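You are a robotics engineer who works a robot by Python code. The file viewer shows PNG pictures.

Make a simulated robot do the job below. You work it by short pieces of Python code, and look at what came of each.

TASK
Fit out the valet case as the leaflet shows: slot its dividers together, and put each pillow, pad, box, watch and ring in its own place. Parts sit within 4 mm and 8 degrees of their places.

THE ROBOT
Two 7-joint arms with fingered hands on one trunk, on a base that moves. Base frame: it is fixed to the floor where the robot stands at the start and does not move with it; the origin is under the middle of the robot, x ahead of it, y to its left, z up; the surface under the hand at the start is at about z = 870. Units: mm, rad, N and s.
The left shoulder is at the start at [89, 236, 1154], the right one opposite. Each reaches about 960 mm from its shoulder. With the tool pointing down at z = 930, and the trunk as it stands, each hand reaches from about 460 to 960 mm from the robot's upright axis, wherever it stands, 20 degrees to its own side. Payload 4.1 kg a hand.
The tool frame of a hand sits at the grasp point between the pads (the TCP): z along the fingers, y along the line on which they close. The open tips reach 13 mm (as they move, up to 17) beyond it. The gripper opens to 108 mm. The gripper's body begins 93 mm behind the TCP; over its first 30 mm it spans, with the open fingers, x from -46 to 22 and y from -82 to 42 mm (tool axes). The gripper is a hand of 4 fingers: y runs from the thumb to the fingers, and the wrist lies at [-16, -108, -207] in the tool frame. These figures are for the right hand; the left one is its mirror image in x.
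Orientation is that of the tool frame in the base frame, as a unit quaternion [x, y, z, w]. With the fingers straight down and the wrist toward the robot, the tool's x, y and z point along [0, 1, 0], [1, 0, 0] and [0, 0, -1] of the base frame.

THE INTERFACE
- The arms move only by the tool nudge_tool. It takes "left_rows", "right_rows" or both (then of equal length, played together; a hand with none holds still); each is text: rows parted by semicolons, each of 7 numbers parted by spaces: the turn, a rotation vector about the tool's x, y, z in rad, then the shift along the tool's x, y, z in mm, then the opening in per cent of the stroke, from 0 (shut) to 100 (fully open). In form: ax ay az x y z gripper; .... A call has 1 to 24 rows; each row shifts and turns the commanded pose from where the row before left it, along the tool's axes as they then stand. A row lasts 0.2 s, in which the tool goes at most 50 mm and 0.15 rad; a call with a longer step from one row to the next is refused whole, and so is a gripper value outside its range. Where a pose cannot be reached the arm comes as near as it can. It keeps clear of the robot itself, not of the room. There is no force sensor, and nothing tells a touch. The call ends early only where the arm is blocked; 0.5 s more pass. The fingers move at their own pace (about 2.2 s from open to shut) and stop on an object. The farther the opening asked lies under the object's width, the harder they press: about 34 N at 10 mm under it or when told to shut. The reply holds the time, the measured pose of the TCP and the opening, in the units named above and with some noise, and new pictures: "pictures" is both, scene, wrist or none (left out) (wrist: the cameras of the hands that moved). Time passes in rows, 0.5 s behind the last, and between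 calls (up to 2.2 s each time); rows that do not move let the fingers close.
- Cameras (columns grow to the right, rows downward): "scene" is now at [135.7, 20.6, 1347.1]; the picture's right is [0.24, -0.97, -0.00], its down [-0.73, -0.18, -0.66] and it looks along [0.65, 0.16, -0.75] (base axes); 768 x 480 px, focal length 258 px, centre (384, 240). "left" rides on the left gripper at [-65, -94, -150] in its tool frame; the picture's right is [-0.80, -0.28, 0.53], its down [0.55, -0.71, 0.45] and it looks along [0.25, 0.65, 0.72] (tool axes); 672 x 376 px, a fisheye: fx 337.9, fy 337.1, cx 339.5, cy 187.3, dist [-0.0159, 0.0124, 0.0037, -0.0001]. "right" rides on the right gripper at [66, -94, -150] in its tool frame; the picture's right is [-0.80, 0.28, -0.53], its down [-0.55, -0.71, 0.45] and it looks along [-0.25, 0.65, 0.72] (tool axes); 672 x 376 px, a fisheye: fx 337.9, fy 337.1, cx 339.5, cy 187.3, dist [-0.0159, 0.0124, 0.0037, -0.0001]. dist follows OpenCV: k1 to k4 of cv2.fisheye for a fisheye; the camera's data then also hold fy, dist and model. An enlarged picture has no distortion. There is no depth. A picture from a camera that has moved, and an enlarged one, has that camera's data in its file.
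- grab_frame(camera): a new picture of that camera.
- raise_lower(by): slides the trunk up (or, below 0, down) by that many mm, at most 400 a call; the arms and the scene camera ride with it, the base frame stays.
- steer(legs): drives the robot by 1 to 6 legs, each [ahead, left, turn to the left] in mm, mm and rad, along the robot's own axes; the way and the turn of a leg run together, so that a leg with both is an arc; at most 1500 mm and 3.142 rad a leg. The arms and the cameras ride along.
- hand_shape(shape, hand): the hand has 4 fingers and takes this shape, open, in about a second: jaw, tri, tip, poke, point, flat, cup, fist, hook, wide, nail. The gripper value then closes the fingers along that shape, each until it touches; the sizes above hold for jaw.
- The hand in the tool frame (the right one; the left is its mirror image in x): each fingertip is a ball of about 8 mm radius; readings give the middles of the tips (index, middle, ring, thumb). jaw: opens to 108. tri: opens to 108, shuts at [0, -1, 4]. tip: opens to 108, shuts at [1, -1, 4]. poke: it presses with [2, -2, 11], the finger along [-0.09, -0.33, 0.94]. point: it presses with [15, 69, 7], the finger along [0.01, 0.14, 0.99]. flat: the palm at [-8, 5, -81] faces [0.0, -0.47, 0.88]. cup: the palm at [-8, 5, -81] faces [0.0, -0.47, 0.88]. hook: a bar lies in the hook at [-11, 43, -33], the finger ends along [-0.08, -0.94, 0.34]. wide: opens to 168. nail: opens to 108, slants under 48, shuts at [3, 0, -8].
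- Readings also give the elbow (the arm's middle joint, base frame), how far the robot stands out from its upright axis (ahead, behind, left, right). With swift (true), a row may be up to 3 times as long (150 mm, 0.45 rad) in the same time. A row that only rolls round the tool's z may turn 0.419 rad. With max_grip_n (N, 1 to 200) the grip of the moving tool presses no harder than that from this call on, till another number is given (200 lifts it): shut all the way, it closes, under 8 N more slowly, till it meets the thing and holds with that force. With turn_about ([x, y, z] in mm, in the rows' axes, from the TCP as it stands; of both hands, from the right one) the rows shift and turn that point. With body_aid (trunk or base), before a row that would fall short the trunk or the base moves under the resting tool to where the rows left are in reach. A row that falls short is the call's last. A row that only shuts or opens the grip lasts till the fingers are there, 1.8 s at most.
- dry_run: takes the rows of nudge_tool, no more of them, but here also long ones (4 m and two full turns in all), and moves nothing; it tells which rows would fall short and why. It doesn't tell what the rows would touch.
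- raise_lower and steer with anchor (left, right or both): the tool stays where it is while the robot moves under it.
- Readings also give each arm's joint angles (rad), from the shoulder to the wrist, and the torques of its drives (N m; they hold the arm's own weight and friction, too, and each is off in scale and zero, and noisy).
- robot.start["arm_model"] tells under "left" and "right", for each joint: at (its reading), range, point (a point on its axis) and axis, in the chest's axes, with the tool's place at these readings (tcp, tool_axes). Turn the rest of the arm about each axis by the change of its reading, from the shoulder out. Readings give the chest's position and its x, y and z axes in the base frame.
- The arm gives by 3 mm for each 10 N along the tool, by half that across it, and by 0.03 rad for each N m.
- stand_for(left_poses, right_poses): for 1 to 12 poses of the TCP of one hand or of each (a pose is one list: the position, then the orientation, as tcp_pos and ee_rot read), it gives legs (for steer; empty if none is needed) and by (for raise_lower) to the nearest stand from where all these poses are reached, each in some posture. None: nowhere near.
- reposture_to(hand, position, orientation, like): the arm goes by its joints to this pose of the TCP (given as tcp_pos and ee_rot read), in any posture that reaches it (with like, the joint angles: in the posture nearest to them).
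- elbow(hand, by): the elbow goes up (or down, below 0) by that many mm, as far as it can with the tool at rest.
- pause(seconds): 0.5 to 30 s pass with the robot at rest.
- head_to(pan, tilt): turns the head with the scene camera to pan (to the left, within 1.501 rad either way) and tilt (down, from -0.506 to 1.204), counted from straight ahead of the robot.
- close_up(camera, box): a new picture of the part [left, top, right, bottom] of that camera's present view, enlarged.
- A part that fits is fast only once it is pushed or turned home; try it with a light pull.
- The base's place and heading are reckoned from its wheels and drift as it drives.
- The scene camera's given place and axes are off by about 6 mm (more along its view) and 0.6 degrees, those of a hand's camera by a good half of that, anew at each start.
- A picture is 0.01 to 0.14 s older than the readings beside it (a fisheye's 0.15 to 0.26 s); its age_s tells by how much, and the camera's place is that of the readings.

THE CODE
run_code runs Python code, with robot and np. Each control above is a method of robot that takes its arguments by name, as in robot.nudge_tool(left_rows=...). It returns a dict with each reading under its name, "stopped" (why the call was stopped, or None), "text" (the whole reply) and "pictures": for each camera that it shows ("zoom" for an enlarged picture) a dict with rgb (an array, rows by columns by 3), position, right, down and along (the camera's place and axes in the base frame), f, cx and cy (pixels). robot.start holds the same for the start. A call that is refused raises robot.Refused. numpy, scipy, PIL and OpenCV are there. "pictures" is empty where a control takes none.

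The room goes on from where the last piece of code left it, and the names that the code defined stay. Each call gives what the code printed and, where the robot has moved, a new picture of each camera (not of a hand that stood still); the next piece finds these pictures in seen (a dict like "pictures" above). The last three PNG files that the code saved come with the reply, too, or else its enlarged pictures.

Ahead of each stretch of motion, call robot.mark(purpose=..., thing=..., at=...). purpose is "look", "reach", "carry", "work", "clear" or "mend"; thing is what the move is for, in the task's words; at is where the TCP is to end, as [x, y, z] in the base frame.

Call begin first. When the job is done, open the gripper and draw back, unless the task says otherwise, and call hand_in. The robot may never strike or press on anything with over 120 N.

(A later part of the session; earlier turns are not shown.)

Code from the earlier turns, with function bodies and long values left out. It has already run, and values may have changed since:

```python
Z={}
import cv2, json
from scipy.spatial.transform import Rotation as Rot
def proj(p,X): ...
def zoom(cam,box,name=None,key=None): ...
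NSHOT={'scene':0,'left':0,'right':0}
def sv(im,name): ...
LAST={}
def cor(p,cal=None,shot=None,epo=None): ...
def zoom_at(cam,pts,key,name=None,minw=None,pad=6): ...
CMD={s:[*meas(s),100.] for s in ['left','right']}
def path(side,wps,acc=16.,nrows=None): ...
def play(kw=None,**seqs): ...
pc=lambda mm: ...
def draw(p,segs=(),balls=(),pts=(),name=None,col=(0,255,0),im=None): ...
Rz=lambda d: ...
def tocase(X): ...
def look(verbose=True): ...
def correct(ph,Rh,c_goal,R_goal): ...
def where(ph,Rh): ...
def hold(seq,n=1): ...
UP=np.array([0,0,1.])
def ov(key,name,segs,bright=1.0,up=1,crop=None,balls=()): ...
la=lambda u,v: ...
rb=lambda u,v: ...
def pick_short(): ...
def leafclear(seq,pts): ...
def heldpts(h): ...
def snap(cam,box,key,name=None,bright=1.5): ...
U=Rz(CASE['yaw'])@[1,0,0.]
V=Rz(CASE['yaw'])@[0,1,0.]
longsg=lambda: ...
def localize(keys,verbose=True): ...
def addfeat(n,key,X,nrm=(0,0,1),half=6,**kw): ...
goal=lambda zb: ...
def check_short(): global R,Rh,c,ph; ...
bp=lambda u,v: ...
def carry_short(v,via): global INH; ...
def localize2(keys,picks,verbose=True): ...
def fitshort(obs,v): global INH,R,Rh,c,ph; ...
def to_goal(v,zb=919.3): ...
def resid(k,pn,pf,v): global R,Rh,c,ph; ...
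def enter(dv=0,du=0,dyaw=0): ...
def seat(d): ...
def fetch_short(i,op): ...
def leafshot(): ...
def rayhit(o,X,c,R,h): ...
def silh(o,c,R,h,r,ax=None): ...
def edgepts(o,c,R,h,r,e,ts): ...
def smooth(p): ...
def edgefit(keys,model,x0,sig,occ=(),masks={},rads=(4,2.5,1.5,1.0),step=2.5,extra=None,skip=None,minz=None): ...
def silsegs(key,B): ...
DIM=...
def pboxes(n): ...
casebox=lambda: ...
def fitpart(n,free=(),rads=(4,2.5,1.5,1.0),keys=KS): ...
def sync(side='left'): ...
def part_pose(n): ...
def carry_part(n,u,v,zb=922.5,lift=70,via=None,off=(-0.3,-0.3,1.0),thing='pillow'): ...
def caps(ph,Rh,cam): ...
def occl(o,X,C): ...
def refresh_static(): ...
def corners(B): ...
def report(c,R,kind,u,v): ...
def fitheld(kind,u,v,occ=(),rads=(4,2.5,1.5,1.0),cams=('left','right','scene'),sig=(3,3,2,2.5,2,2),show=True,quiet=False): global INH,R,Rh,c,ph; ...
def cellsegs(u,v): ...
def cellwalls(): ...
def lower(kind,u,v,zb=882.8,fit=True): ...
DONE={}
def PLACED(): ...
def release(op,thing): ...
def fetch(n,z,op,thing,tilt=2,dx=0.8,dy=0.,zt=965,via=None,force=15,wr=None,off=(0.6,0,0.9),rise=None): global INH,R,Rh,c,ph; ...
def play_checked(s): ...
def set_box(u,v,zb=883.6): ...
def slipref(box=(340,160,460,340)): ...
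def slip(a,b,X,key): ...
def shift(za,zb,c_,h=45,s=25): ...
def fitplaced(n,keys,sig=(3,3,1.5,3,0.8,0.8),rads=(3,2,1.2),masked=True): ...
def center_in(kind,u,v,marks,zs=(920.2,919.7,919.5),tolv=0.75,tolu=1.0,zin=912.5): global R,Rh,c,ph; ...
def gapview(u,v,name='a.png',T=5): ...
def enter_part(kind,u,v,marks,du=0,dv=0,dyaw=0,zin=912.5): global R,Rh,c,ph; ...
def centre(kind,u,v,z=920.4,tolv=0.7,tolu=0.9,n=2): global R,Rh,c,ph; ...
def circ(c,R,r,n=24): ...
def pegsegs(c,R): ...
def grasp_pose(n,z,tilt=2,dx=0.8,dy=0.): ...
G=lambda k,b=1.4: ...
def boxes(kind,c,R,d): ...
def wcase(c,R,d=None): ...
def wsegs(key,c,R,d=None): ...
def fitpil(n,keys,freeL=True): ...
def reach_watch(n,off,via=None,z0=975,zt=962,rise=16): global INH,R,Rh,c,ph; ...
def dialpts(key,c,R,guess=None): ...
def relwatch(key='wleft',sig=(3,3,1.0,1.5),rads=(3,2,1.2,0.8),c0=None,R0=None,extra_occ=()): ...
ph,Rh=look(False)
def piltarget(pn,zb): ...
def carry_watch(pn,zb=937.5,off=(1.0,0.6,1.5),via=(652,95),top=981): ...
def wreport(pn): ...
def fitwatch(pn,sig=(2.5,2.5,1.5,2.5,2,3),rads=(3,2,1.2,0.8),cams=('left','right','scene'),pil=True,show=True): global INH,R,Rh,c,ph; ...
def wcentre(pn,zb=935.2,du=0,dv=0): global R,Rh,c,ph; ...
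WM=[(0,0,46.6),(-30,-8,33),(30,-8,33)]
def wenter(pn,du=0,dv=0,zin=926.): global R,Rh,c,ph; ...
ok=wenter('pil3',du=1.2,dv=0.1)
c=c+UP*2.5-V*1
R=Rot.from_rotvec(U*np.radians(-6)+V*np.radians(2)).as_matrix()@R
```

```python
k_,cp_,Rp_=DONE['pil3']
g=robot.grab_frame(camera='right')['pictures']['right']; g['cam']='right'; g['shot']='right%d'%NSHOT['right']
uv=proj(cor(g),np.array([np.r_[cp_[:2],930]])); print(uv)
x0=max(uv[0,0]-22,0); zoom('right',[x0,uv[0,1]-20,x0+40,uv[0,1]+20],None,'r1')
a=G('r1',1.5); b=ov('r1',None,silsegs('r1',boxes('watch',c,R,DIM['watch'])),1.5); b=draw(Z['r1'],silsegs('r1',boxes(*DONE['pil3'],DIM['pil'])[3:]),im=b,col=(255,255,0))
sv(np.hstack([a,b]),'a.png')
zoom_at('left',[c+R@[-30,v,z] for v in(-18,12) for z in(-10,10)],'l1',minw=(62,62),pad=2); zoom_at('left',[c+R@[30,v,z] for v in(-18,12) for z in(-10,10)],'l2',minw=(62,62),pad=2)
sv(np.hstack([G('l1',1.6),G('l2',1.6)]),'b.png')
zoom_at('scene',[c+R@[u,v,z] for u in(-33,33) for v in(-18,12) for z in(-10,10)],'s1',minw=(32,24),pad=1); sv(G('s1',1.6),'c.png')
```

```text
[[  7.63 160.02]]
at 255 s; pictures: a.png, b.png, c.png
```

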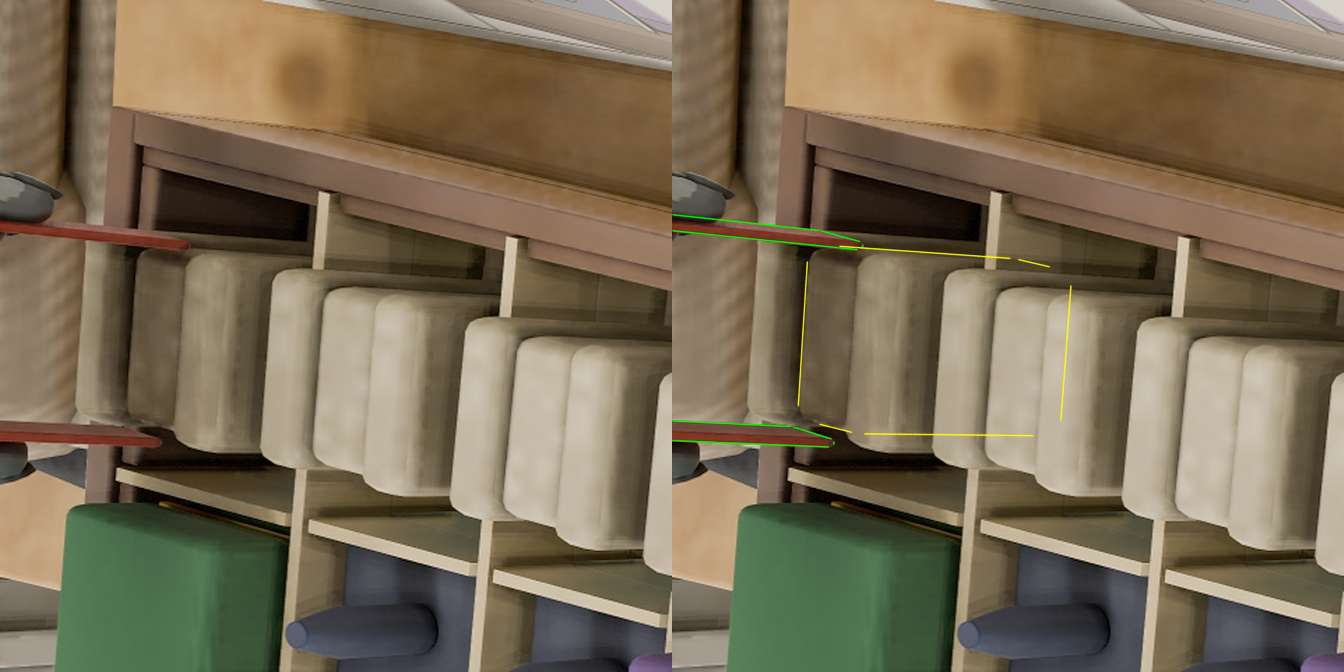

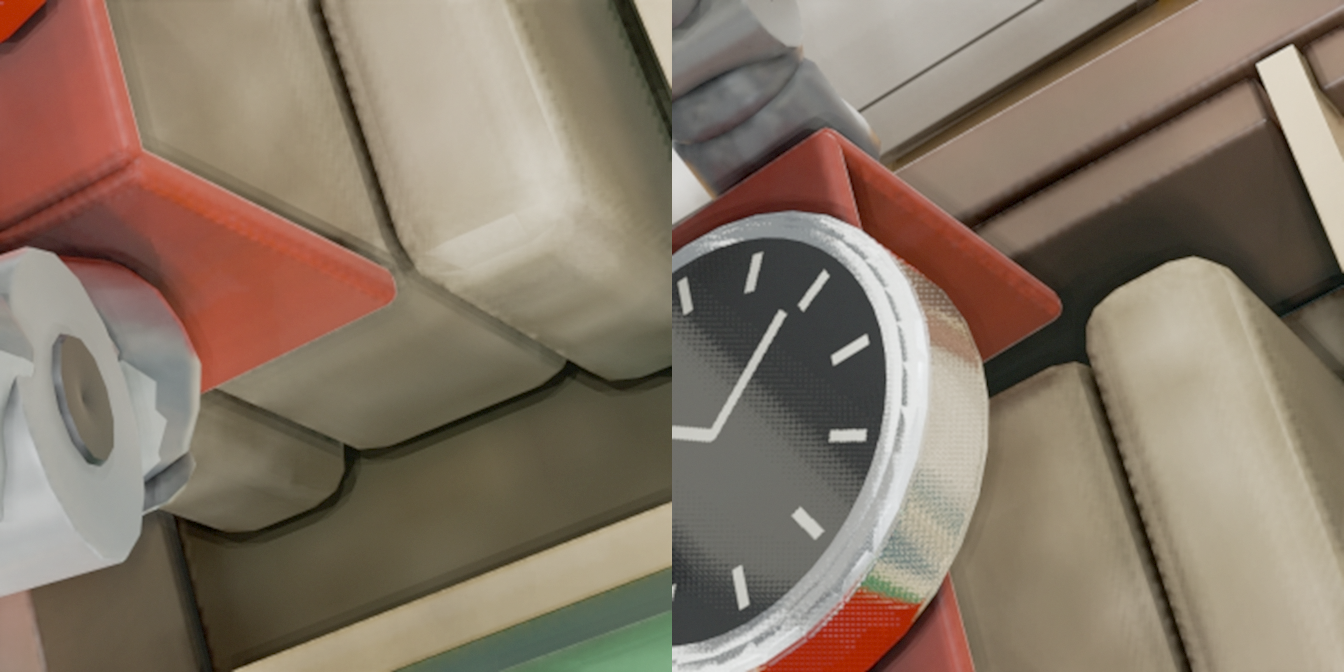

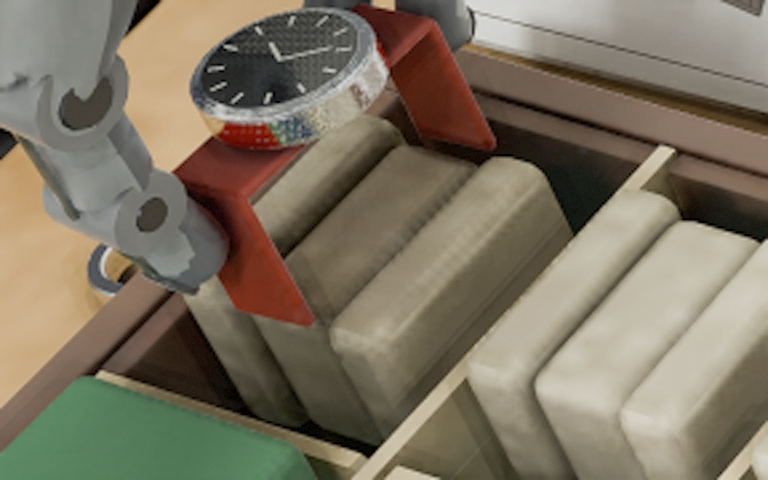

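```python
p0,R0,g0=CMD['left']; robot.mark(purpose='mend',thing='watch',at=(p0+UP*2.7-U*1.4).tolist())
dR=Rot.from_rotvec(U*np.radians(3.2)).as_matrix(); piv=c-(ph-p0)
p1=piv+dR@(p0-piv)+UP*2.7-U*1.4+V*0.9
play(left=hold([(p0+UP*2.3,R0,g0),((p0+UP*2.7+p1)/2,Rot.from_rotvec(U*np.radians(1.6)).as_matrix()@R0,g0),(p1,dR@R0,g0)]))
fitwatch('pil3',sig=(2,2,2,2,3,4),rads=(3,2,1.5,1,0.7)); print(LAST['left_fingertips'])
```

```text
t 256.4 rows 4
left meas [638.8 444.3 963.9] -cmd [1.16 0.14 2.33] rot err deg [-0.06 -0.15  0.09] w 50.7 chest z 1360.5 elbow [180.3, 413.9, 1177.3]
left117 n 26 shot [ 0.45 -0.25  1.09] [-0.06 -0.07  0.02] px med/max 0.17 2.4
hand true [638.43 444.41 964.77] -cmd [0.78 0.25 3.2 ] rot [-0.17  0.05  0.1 ]
fit [-0.04 -0.23 -0.24 -0.5  -0.33 -0.12] sd [0.13 0.21 0.24 0.17 0.41 0.52] inl 1.00 248
in hand [-6.98 -0.46 32.57]
legs vs pillow: centre [ -1.42  -2.36 931.9 ] near gap 2.65 far gap -0.19 v [-1.98 -2.75] z [932.98 930.83] ypr [-0.78  2.18 -1.95]
[[-10.3, 36.7, 5.2], [9.4, 27.6, 3.6], [27.0, -3.6, -71.2], [3.1, -34.8, 3.3]]
at 256 s; pictures: scene, a.png, b.png
```

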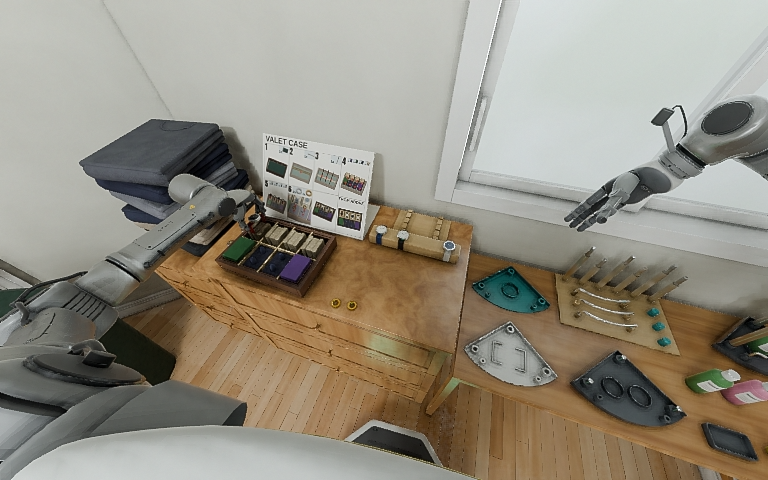

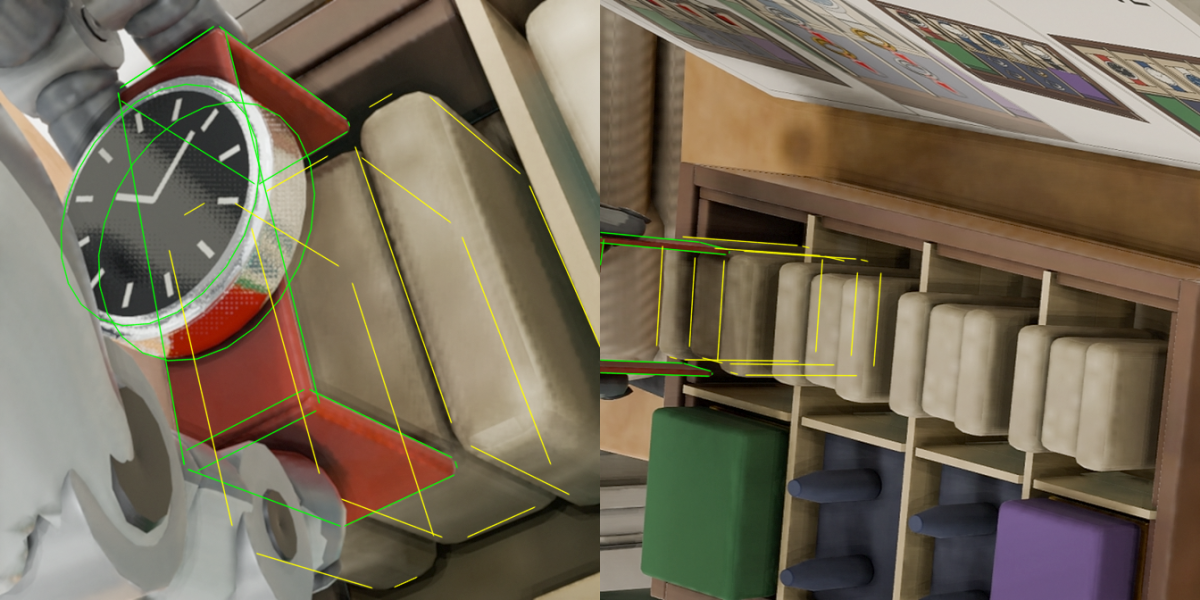

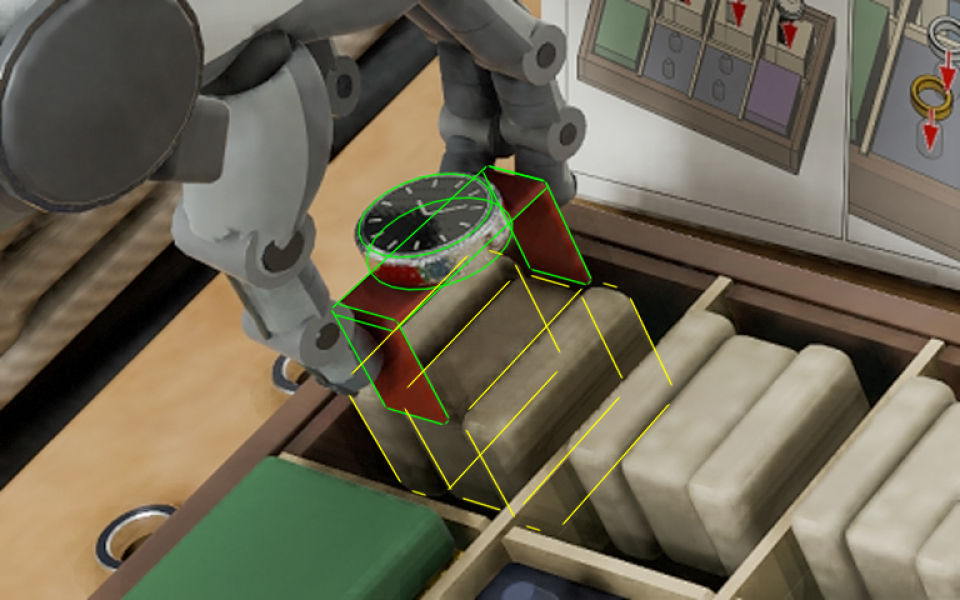

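```python
def refitpil(pn,keys=('hleft','hright','hscene')):
    kind,c0,R0=DONE[pn]
    mdl=lambda x:boxes('pil',c0+U*x[0]+V*x[1],Rz(x[2])@R0,DIM['pil'])
    occ=cellwalls()+sum([boxes(k,c_,R_,DIM[k]) for m,(k,c_,R_) in DONE.items() if m!=pn],[])+boxes('watch',c,R,DIM['watch'])+wcase(c,R)
    masks={k:(lambda X,o=cor(Z[k])['position'],C=caps(ph,Rh,Z[k]['cam']):occl(o,X,C)) for k in keys}
    x,sd,inl,N=edgefit(list(keys),mdl,np.zeros(3),[1,1,1],occ,masks,rads=(1.5,1,0.7),step=2,skip=lambda k,bi,e:bi==0)
    DONE[pn]=('pil',c0+U*x[0]+V*x[1],Rz(x[2])@R0); print('pillow moved',x,'sd',sd,'inl %.2f'%inl,N,'now',tocase(DONE[pn][1]))
refitpil('pil3'); wreport('pil3')
ims=[]
for k in('hleft','hscene'):
    im=ov(k,None,[],1.3); im=draw(Z[k],silsegs(k,boxes(*DONE['pil3'],DIM['pil'])[1:]),im=im,col=(255,255,0)); ims.append(cv2.resize(im,None,fx=600/im.shape[0],fy=600/im.shape[0],interpolation=cv2.INTER_AREA))
sv(np.hstack(ims),'a.png')
```

```text
pillow moved [-0.85 -0.92 -1.65] sd [0.1  0.11 0.22] inl 0.91 275 now [ 47.24 105.92 883.  ]
legs vs pillow: centre [ -0.52  -1.46 931.9 ] near gap 1.74 far gap 0.71 v [-1.89 -1.03] z [932.98 930.83] ypr [ 0.87  2.18 -1.95]
at 256 s; pictures: a.png
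```

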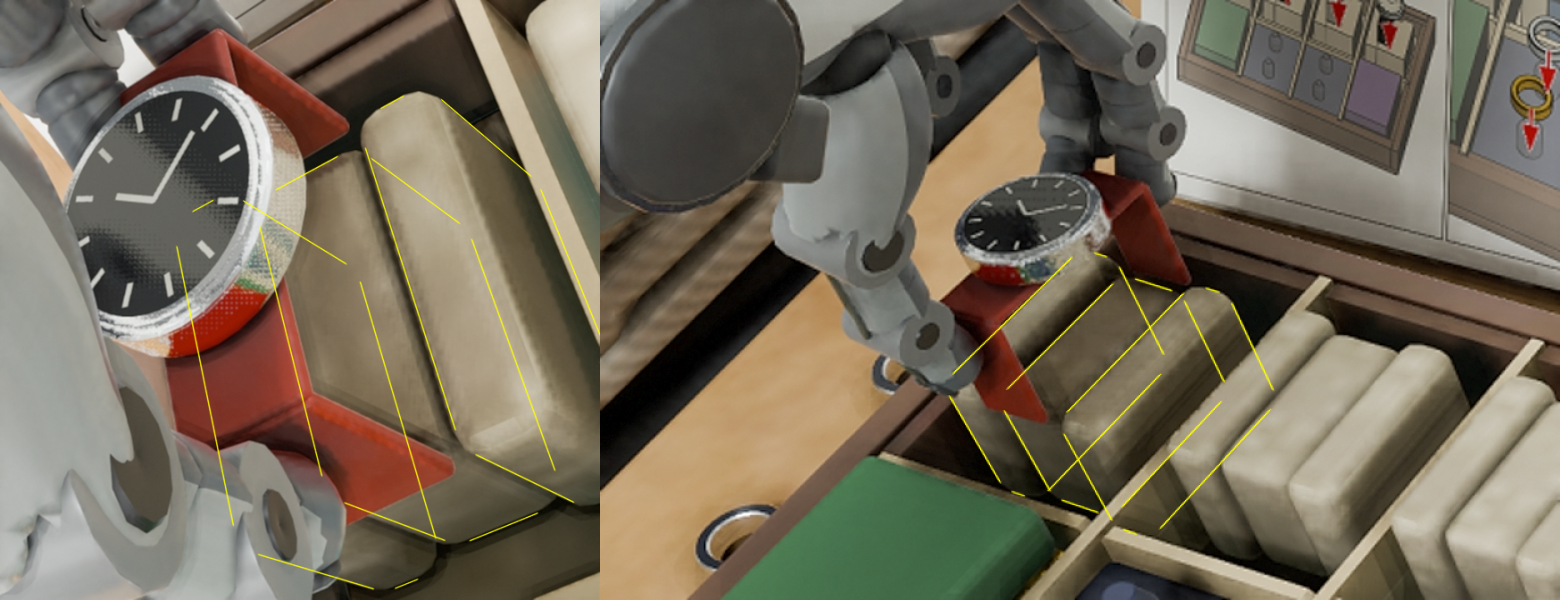

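```python
def wgo(pn,poses,n=1):
    """poses: (u,v,z,yaw,pitch,roll) of the leg bottoms in the pillow's frame"""
    global ph,Rh,c,R
    za=zoom('left',[290,160,480,376],None,'za'); uvs=[np.clip(proj(cor(za),c+R@np.array(m,float)),62,608) for m in WM]
    k,c_,R_=DONE[pn]; seq=[]
    for u,v,z,a,b,d in poses:
        pc_,Rc_=correct(ph,Rh,np.r_[c_[:2],z]+R_@[u,v,0],R_@Rot.from_euler('ZYX',[a,b,d],degrees=True).as_matrix()); seq.append((pc_,Rc_,CMD['left'][2]))
    play(left=hold(seq,n))
    ph,Rh=look(); c,R=where(ph,Rh); wreport(pn); zb=zoom('left',[290,160,480,376],None,'zb')
    sh=[shift(za,zb,uv,h=h) for uv,h in zip(uvs,(35,16,16))]; print('slip px',[(int(a),int(b),m) for a,b,m in sh])
    sv(np.hstack([(255*(z_['rgb']/255.)**0.8).astype(np.uint8) for z_ in(za,zb)]),'b.png')
    return max(np.hypot(a,b) for a,b,m in sh[:2])<5 and c[2]<poses[-1][2]+1.5
robot.mark(purpose='carry',thing='watch',at=(CMD['left'][0]-UP*25).tolist())
ok=wgo('pil3',[(-0.5,-0.9,931.0,0.8,2.0,-1.4),(-0.5,-0.6,929.6,0.6,1.6,-0.9),(-0.4,-0.4,927.8,0.5,1.1,-0.4),(-0.3,-0.3,925.3,0.4,0.6,0)]); print(ok)
```

```text
t 257.9 rows 5
left meas [637.5 445.6 960.5] -cmd [0.48 1.31 5.41] rot err deg [ 0.21 -0.05  0.19] w 51.6 chest z 1360.9 elbow [174.1, 413.0, 1172.5]
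left118 n 23 shot [ 0.81 -0.4  -1.09] [-0.14 -0.15 -0.18] px med/max 0.12 3.2
hand true [638.21 444.91 961.57] -cmd [1.19 0.62 6.47] rot [0.1  0.13 0.06]
legs vs pillow: centre [ -0.02   0.27 928.55] near gap 1.26 far gap 1.23 v [0.08 0.45] z [928.91 928.2 ] ypr [0.37 0.71 0.26]
slip px [(-14, -6, 0.8), (-1, -3, 0.92), (-8, -6, 0.89)]
False
at 258 s; pictures: scene, left, b.png
```

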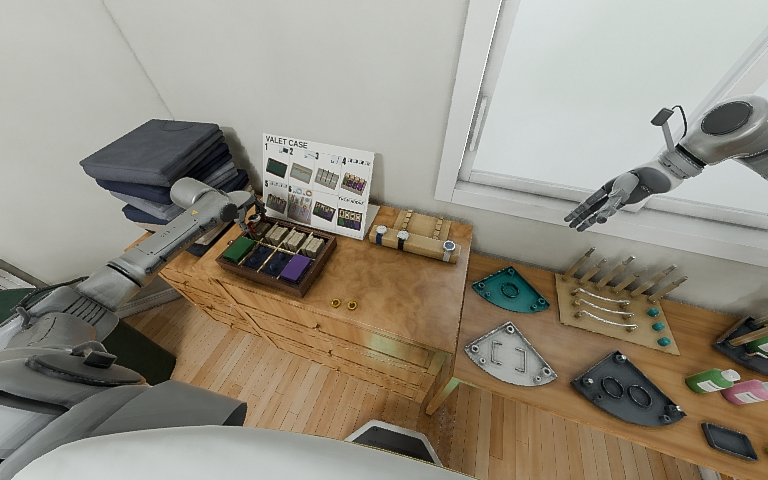

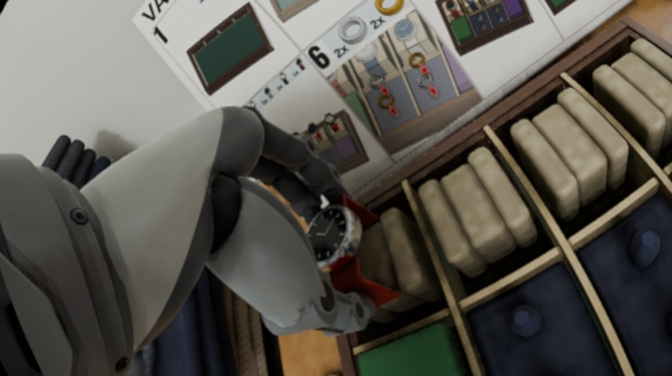

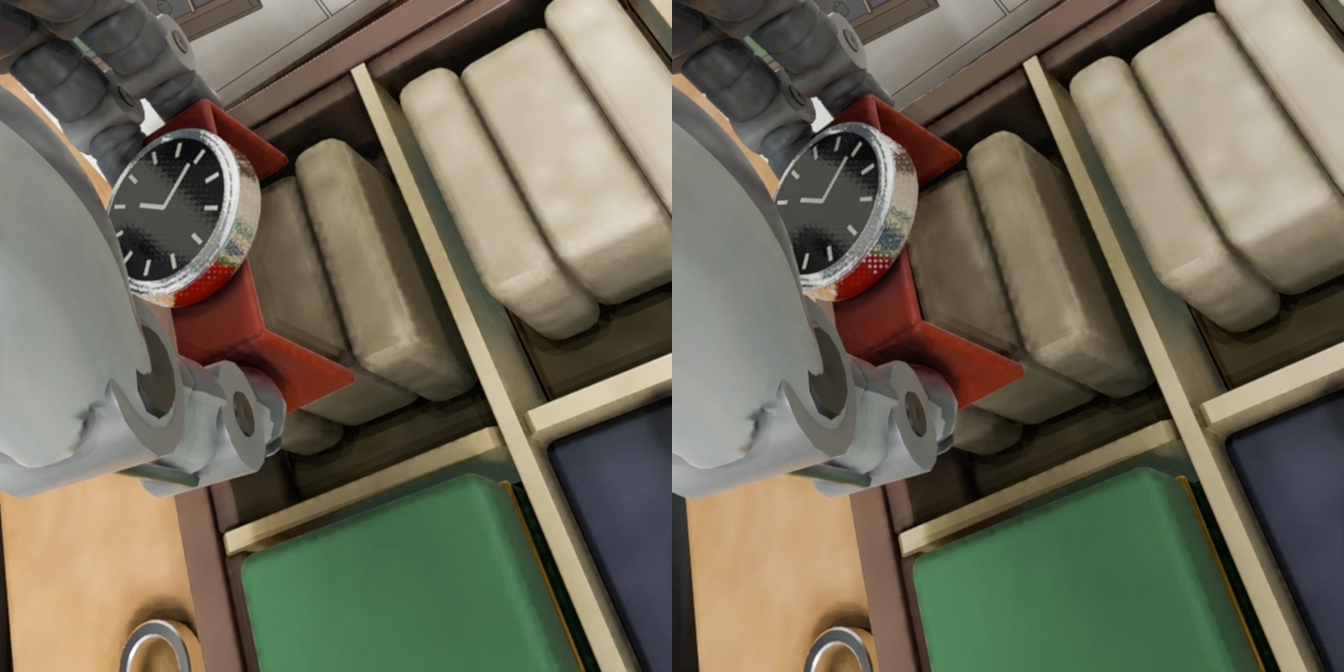

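```python
c=c+UP*2.5-V*1.5; R=Rot.from_rotvec(U*np.radians(-5)+V*np.radians(2)).as_matrix()@R; INH=(Rh.T@(c-ph),Rh.T@R)
fitwatch('pil3',sig=(2,2,2,2,3,5),rads=(3,2,1.5,1,0.7)); refitpil('pil3'); wreport('pil3'); print(LAST['left_fingertips'])
def legcorners(pn):
    k,c_,R_=DONE[pn]; d=DIM['watch']
    for a,nm in((-1,'near'),(1,'far')): print(nm,[ (R_.T@(c+R@[a*(d['L']/2-d['T']),b*10,0]-np.r_[c_[:2],0])).round(2).tolist() for b in(1,-1)],'(left, right inner corners)')
legcorners('pil3')
zoom_at('left',[c+R@[-30,v,z] for v in(-18,12) for z in(-10,10)],'l1',minw=(62,62),pad=2)
zoom_at('scene',[c+R@[u,v,z] for u in(-33,33) for v in(-18,12) for z in(-10,10)],'s1',minw=(32,24),pad=1)
zoom('right',[0,140,40,180],None,'r1')
sv(np.hstack([G('l1',1.6),G('r1',1.6)]),'b.png'); sv(G('s1',1.6),'c.png')
```

```text
left118 n 25 shot [ 0.74 -0.34 -1.04] [-0.16 -0.16 -0.18] px med/max 0.13 15.7
hand true [638.26 444.95 961.55] -cmd [1.24 0.66 6.46] rot [0.09 0.12 0.05]
fit [-0.56 -0.23  0.04  0.29  0.36  0.99] sd [0.13 0.22 0.23 0.18 0.39 0.5 ] inl 0.98 245
in hand [-8.51 -0.99 29.86]
legs vs pillow: centre [ -0.46  -1.49 931.08] near gap 1.67 far gap 0.74 v [-1.76 -1.22] z [932.63 929.53] ypr [ 0.55  3.13 -3.85]
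pillow moved [ 0.   -0.12 -0.16] sd [0.1  0.12 0.23] inl 0.92 273 now [ 47.24 105.8  883.  ]
legs vs pillow: centre [ -0.46  -1.38 931.08] near gap 1.67 far gap 0.74 v [-1.73 -1.03] z [932.63 929.53] ypr [ 0.71  3.13 -3.85]
[[-9.3, 36.7, 3.6], [9.2, 28.9, 3.9], [27.0, -3.6, -71.2], [3.1, -34.8, 3.3]]
near [[-28.88, 8.25, 931.96], [-28.56, -11.7, 933.3]] (left, right inner corners)
far [[27.63, 8.95, 928.86], [27.95, -11.0, 930.2]] (left, right inner corners)
at 258 s; pictures: a.png, b.png, c.png
```

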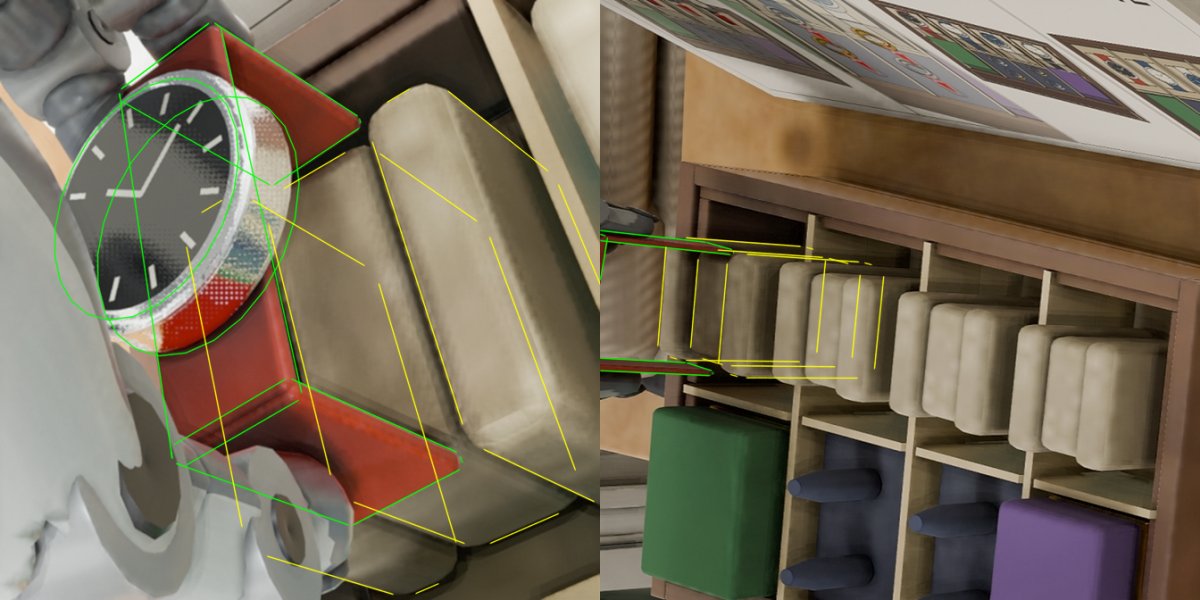

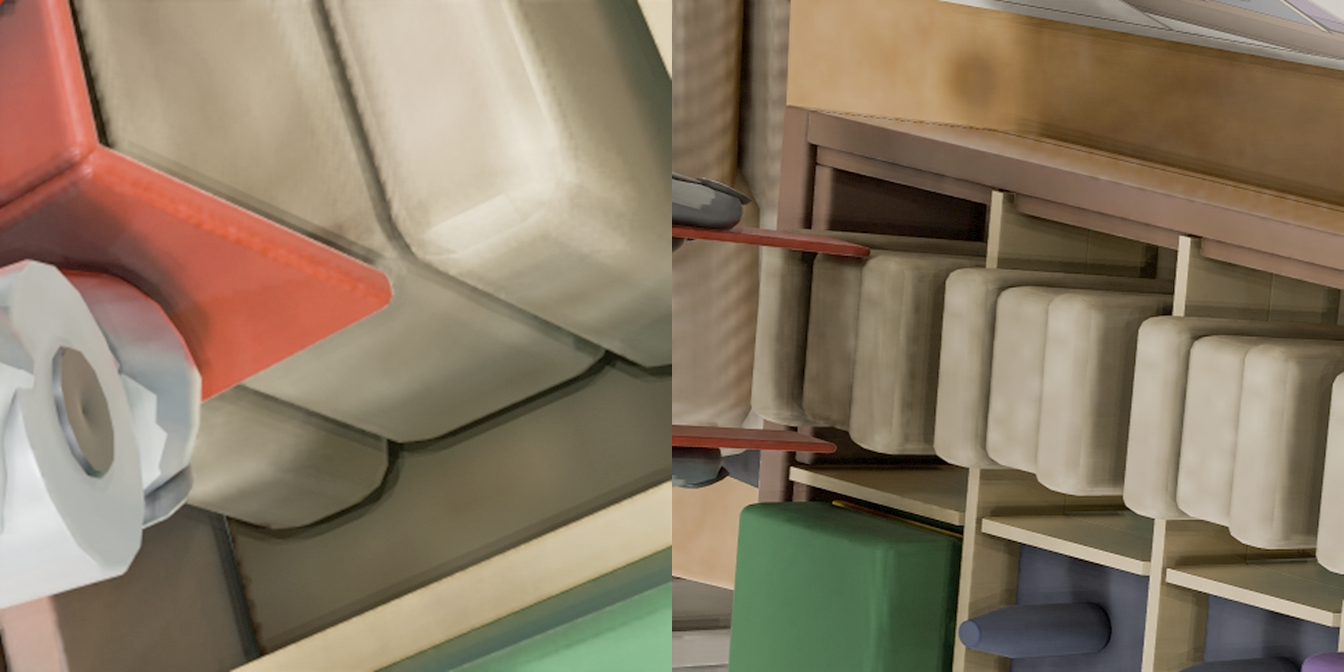

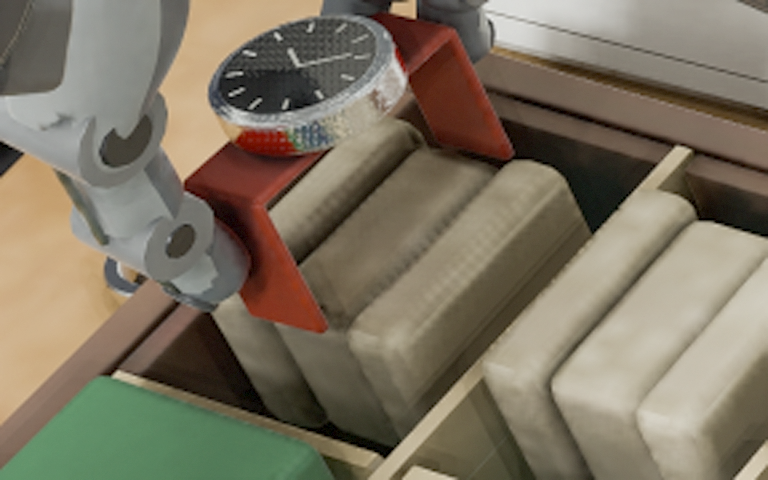

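```python
p0,R0,g0=CMD['left']; robot.mark(purpose='mend',thing='watch',at=(p0+UP*5).tolist())
ph_u=p0+np.array([1.0,0.5,2.4]); k_,c_,R_=DONE['pil3']; seq=[(p0+UP*3.6,R0,g0)]
for u,v,z,a,b,d in[(-0.4,-1.1,931.9,0.0,3.2,-2.8),(-0.3,-0.4,932.5,-1.2,3.2,-1.0)]:
    pc_,Rc_=correct(ph_u,Rh,np.r_[c_[:2],z]+R_@[u,v,0],R_@Rot.from_euler('ZYX',[a,b,d],degrees=True).as_matrix()); seq.append((pc_,Rc_,g0))
play(left=hold(seq))
fitwatch('pil3',sig=(2,2,2,2,3,4),rads=(2,1.5,1,0.7)); refitpil('pil3'); wreport('pil3'); legcorners('pil3'); print(LAST['left_fingertips'])
```

```text
t 259.2 rows 4
left meas [637.3 444.3 961.5] -cmd [-0.26  0.4   0.67] rot err deg [ 0.06  0.17 -0.03] w 51.3 chest z 1359.9 elbow [170.8, 411.9, 1177.6]
left119 n 22 shot [ 0.31  0.03 -0.13] [-0.09 -0.11 -0.1 ] px med/max 0.13 2.7
hand true [637.8  444.17 963.34] -cmd [0.23 0.27 2.52] rot [-0.01  0.26 -0.07]
fit [ 0.37  1.86 -1.22 -0.43 -1.57  3.63] sd [0.13 0.19 0.24 0.19 0.36 0.48] inl 0.97 255
in hand [-6.8  -0.84 31.32]
legs vs pillow: centre [ -1.01   1.1  931.41] near gap 2.22 far gap 0.21 v [1.85 0.34] z [932.57 930.24] ypr [-1.52  2.36  2.71]
pillow moved [-0.41  1.02  1.01] sd [0.1  0.11 0.24] inl 0.94 275 now [ 46.84 106.82 883.  ]
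legs vs pillow: centre [ -0.58   0.1  931.41] near gap 1.78 far gap 0.62 v [ 1.35 -1.15] z [932.57 930.24] ypr [-2.53  2.36  2.71]
near [[-28.36, 11.32, 933.05], [-29.29, -8.63, 932.1]] (left, right inner corners)
far [[28.13, 8.83, 930.71], [27.21, -11.13, 929.77]] (left, right inner corners)
[[-9.3, 36.7, 3.6], [9.0, 28.0, 4.7], [27.0, -3.6, -71.2], [3.1, -34.8, 3.3]]
at 259 s; pictures: scene, a.png, b.png
```

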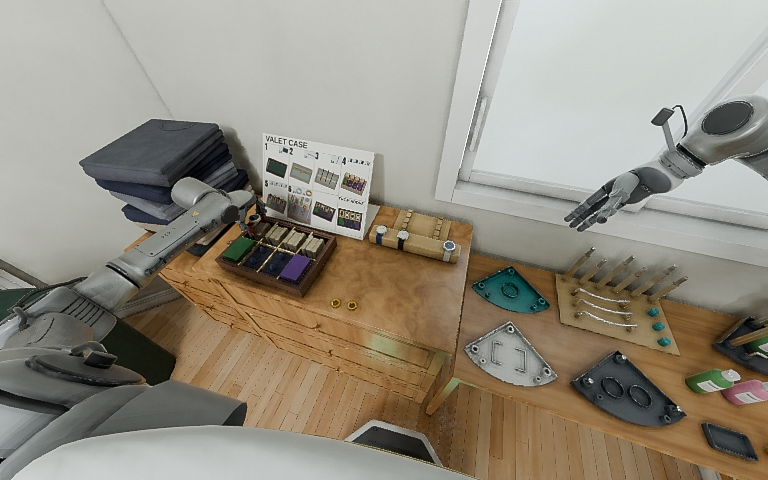

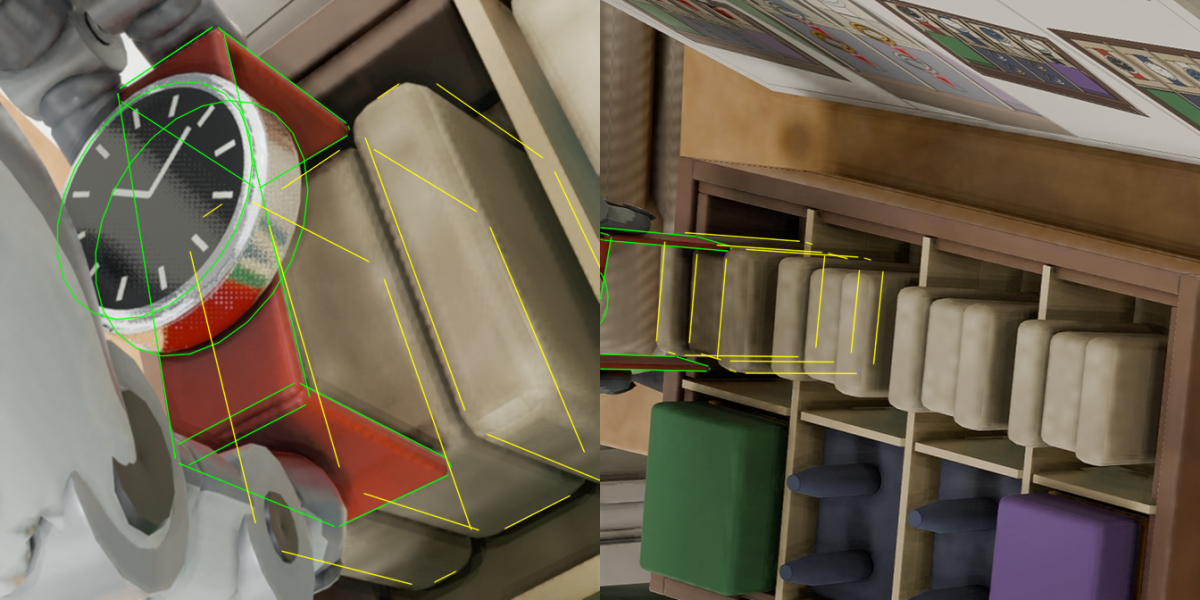

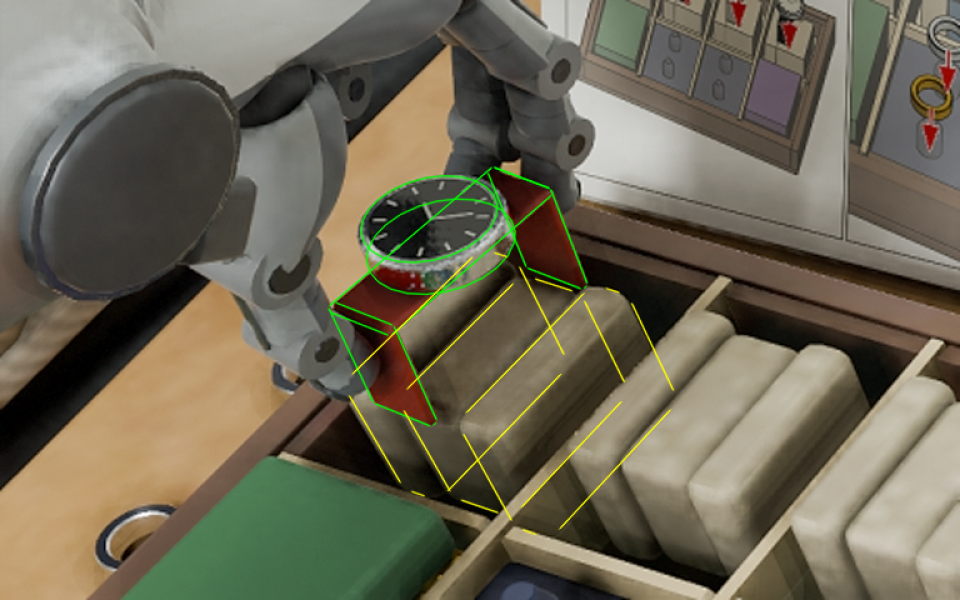

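```python
robot.mark(purpose='carry',thing='watch',at=(CMD['left'][0]-UP*20).tolist())
ok=wgo('pil3',[(-0.4,-0.2,931.5,-0.8,2.4,2.7),(-0.35,-0.25,931.2,-0.4,2.3,2.7),(-0.3,-0.2,930.2,-0.3,2.2,2.5),(-0.3,-0.1,928.6,-0.2,1.8,2.0),(-0.2,0,926.2,0,1.2,1.3)]); print(ok)
```

```text
t 260.9 rows 6
left meas [637.2 444.6 957.2] -cmd [-0.06  0.01  1.68] rot err deg [0.19 0.03 0.05] w 51.1 chest z 1360.0 elbow [168.8, 409.1, 1165.8]
left120 n 21 shot [-0.16  0.14  1.32] [ 0.03 -0.11 -0.01] px med/max 0.13 1.5
hand true [637.78 444.57 957.48] -cmd [ 0.52 -0.02  1.97] rot [0.03 0.12 0.03]
legs vs pillow: centre [  0.2   -0.21 925.65] near gap 1.05 far gap 1.44 v [-0.26 -0.16] z [926.18 925.12] ypr [0.1  1.07 1.37]
slip px [(1, 3, 0.98), (1, 5, 0.91), (1, 3, 0.96)]
False
at 261 s; pictures: scene, left, b.png
```

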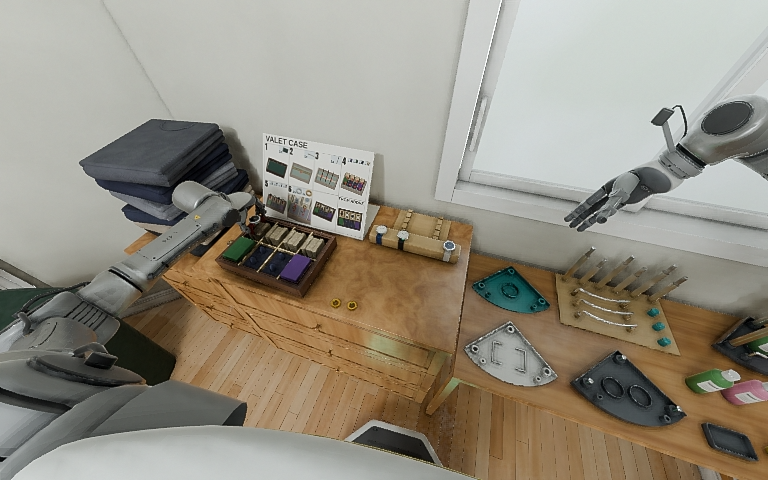

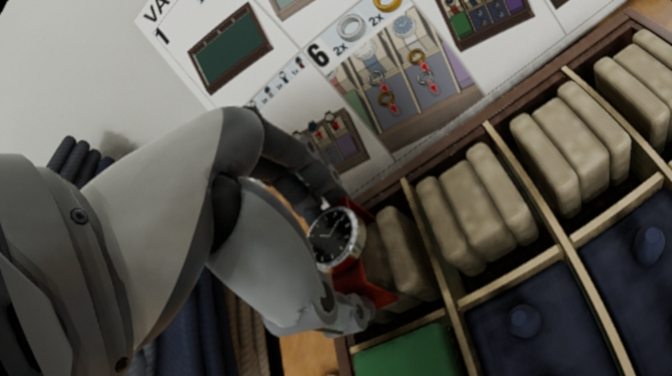

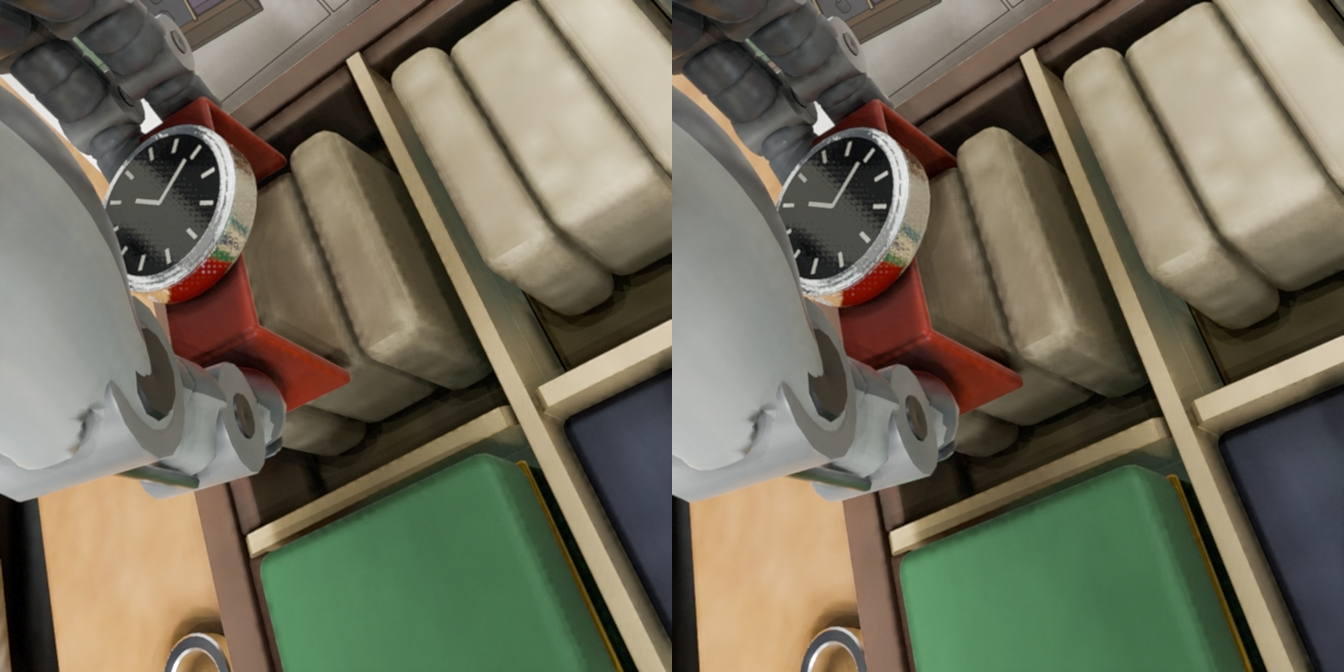

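```python
ft=np.array(LAST['left_fingertips']); zt=(ph+Rh@ft[1])[2]; dz=zt-941.5; print('middle tip z',zt,'go down',dz,'legs then at',c[2]-dz-3)
k_,c_,R_=DONE['pil3']; seq=[]
for f,g in((0.15,0),(0.45,0),(0.78,0),(1.0,0)):
    pc_,Rc_=correct(ph,Rh,np.r_[c_[:2],c[2]-dz*f]+R_@[0.4,-0.1,0],R_@Rot.from_euler('ZYX',[0,1.07*(1-f)+0.3*f,1.37*(1-f)+0.8*f],degrees=True).as_matrix()); seq.append((pc_,Rc_,g))
seq+=[(pc_-UP*0.3,Rc_,pc(58)),(pc_-UP*1.5,Rc_,pc(58)),(pc_-UP*3,Rc_,pc(58))]
r=play(left=seq); print(r['left_fingertips'])
fitwatch('pil3',sig=(2,2,4,2,3,4),rads=(3,2,1.5,1,0.7))
```

```text
middle tip z 955.8453175649034 go down 14.34531756490344 legs then at 908.3035000487221
t 263.2 rows 7
left meas [635.5 443.7 942.8] -cmd [-1.59 -1.34  4.69] rot err deg [ 0.04 -0.24 -0.02] w 56.1 chest z 1360.8 elbow [164.8, 403.8, 1158.4]
[[-9.3, 37.0, 4.4], [8.0, 29.7, 3.0], [27.0, -3.6, -71.2], [3.9, -37.9, 3.1]]
left121 n 17 shot [1.02 0.29 0.33] [ 0.03 -0.12 -0.01] px med/max 0.18 5.1
hand true [637.11 444.99 943.53] -cmd [ 0.02 -0.05  5.42] rot [-0.05 -0.14  0.13]
fit [  0.59  -1.74  -4.2   -3.74   0.82 -10.76] sd [0.24 0.57 0.26 0.64 0.52 1.04] inl 0.88 122
in hand [-8.9  -0.58 35.39]
legs vs pillow: centre [  0.87  -1.86 907.57] near gap 0.33 far gap 2.06 v [-0.13 -3.6 ] z [907.34 907.8 ] ypr [ -3.52  -0.46 -10.02]
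at 263 s; pictures: scene, left, a.png, b.png
```

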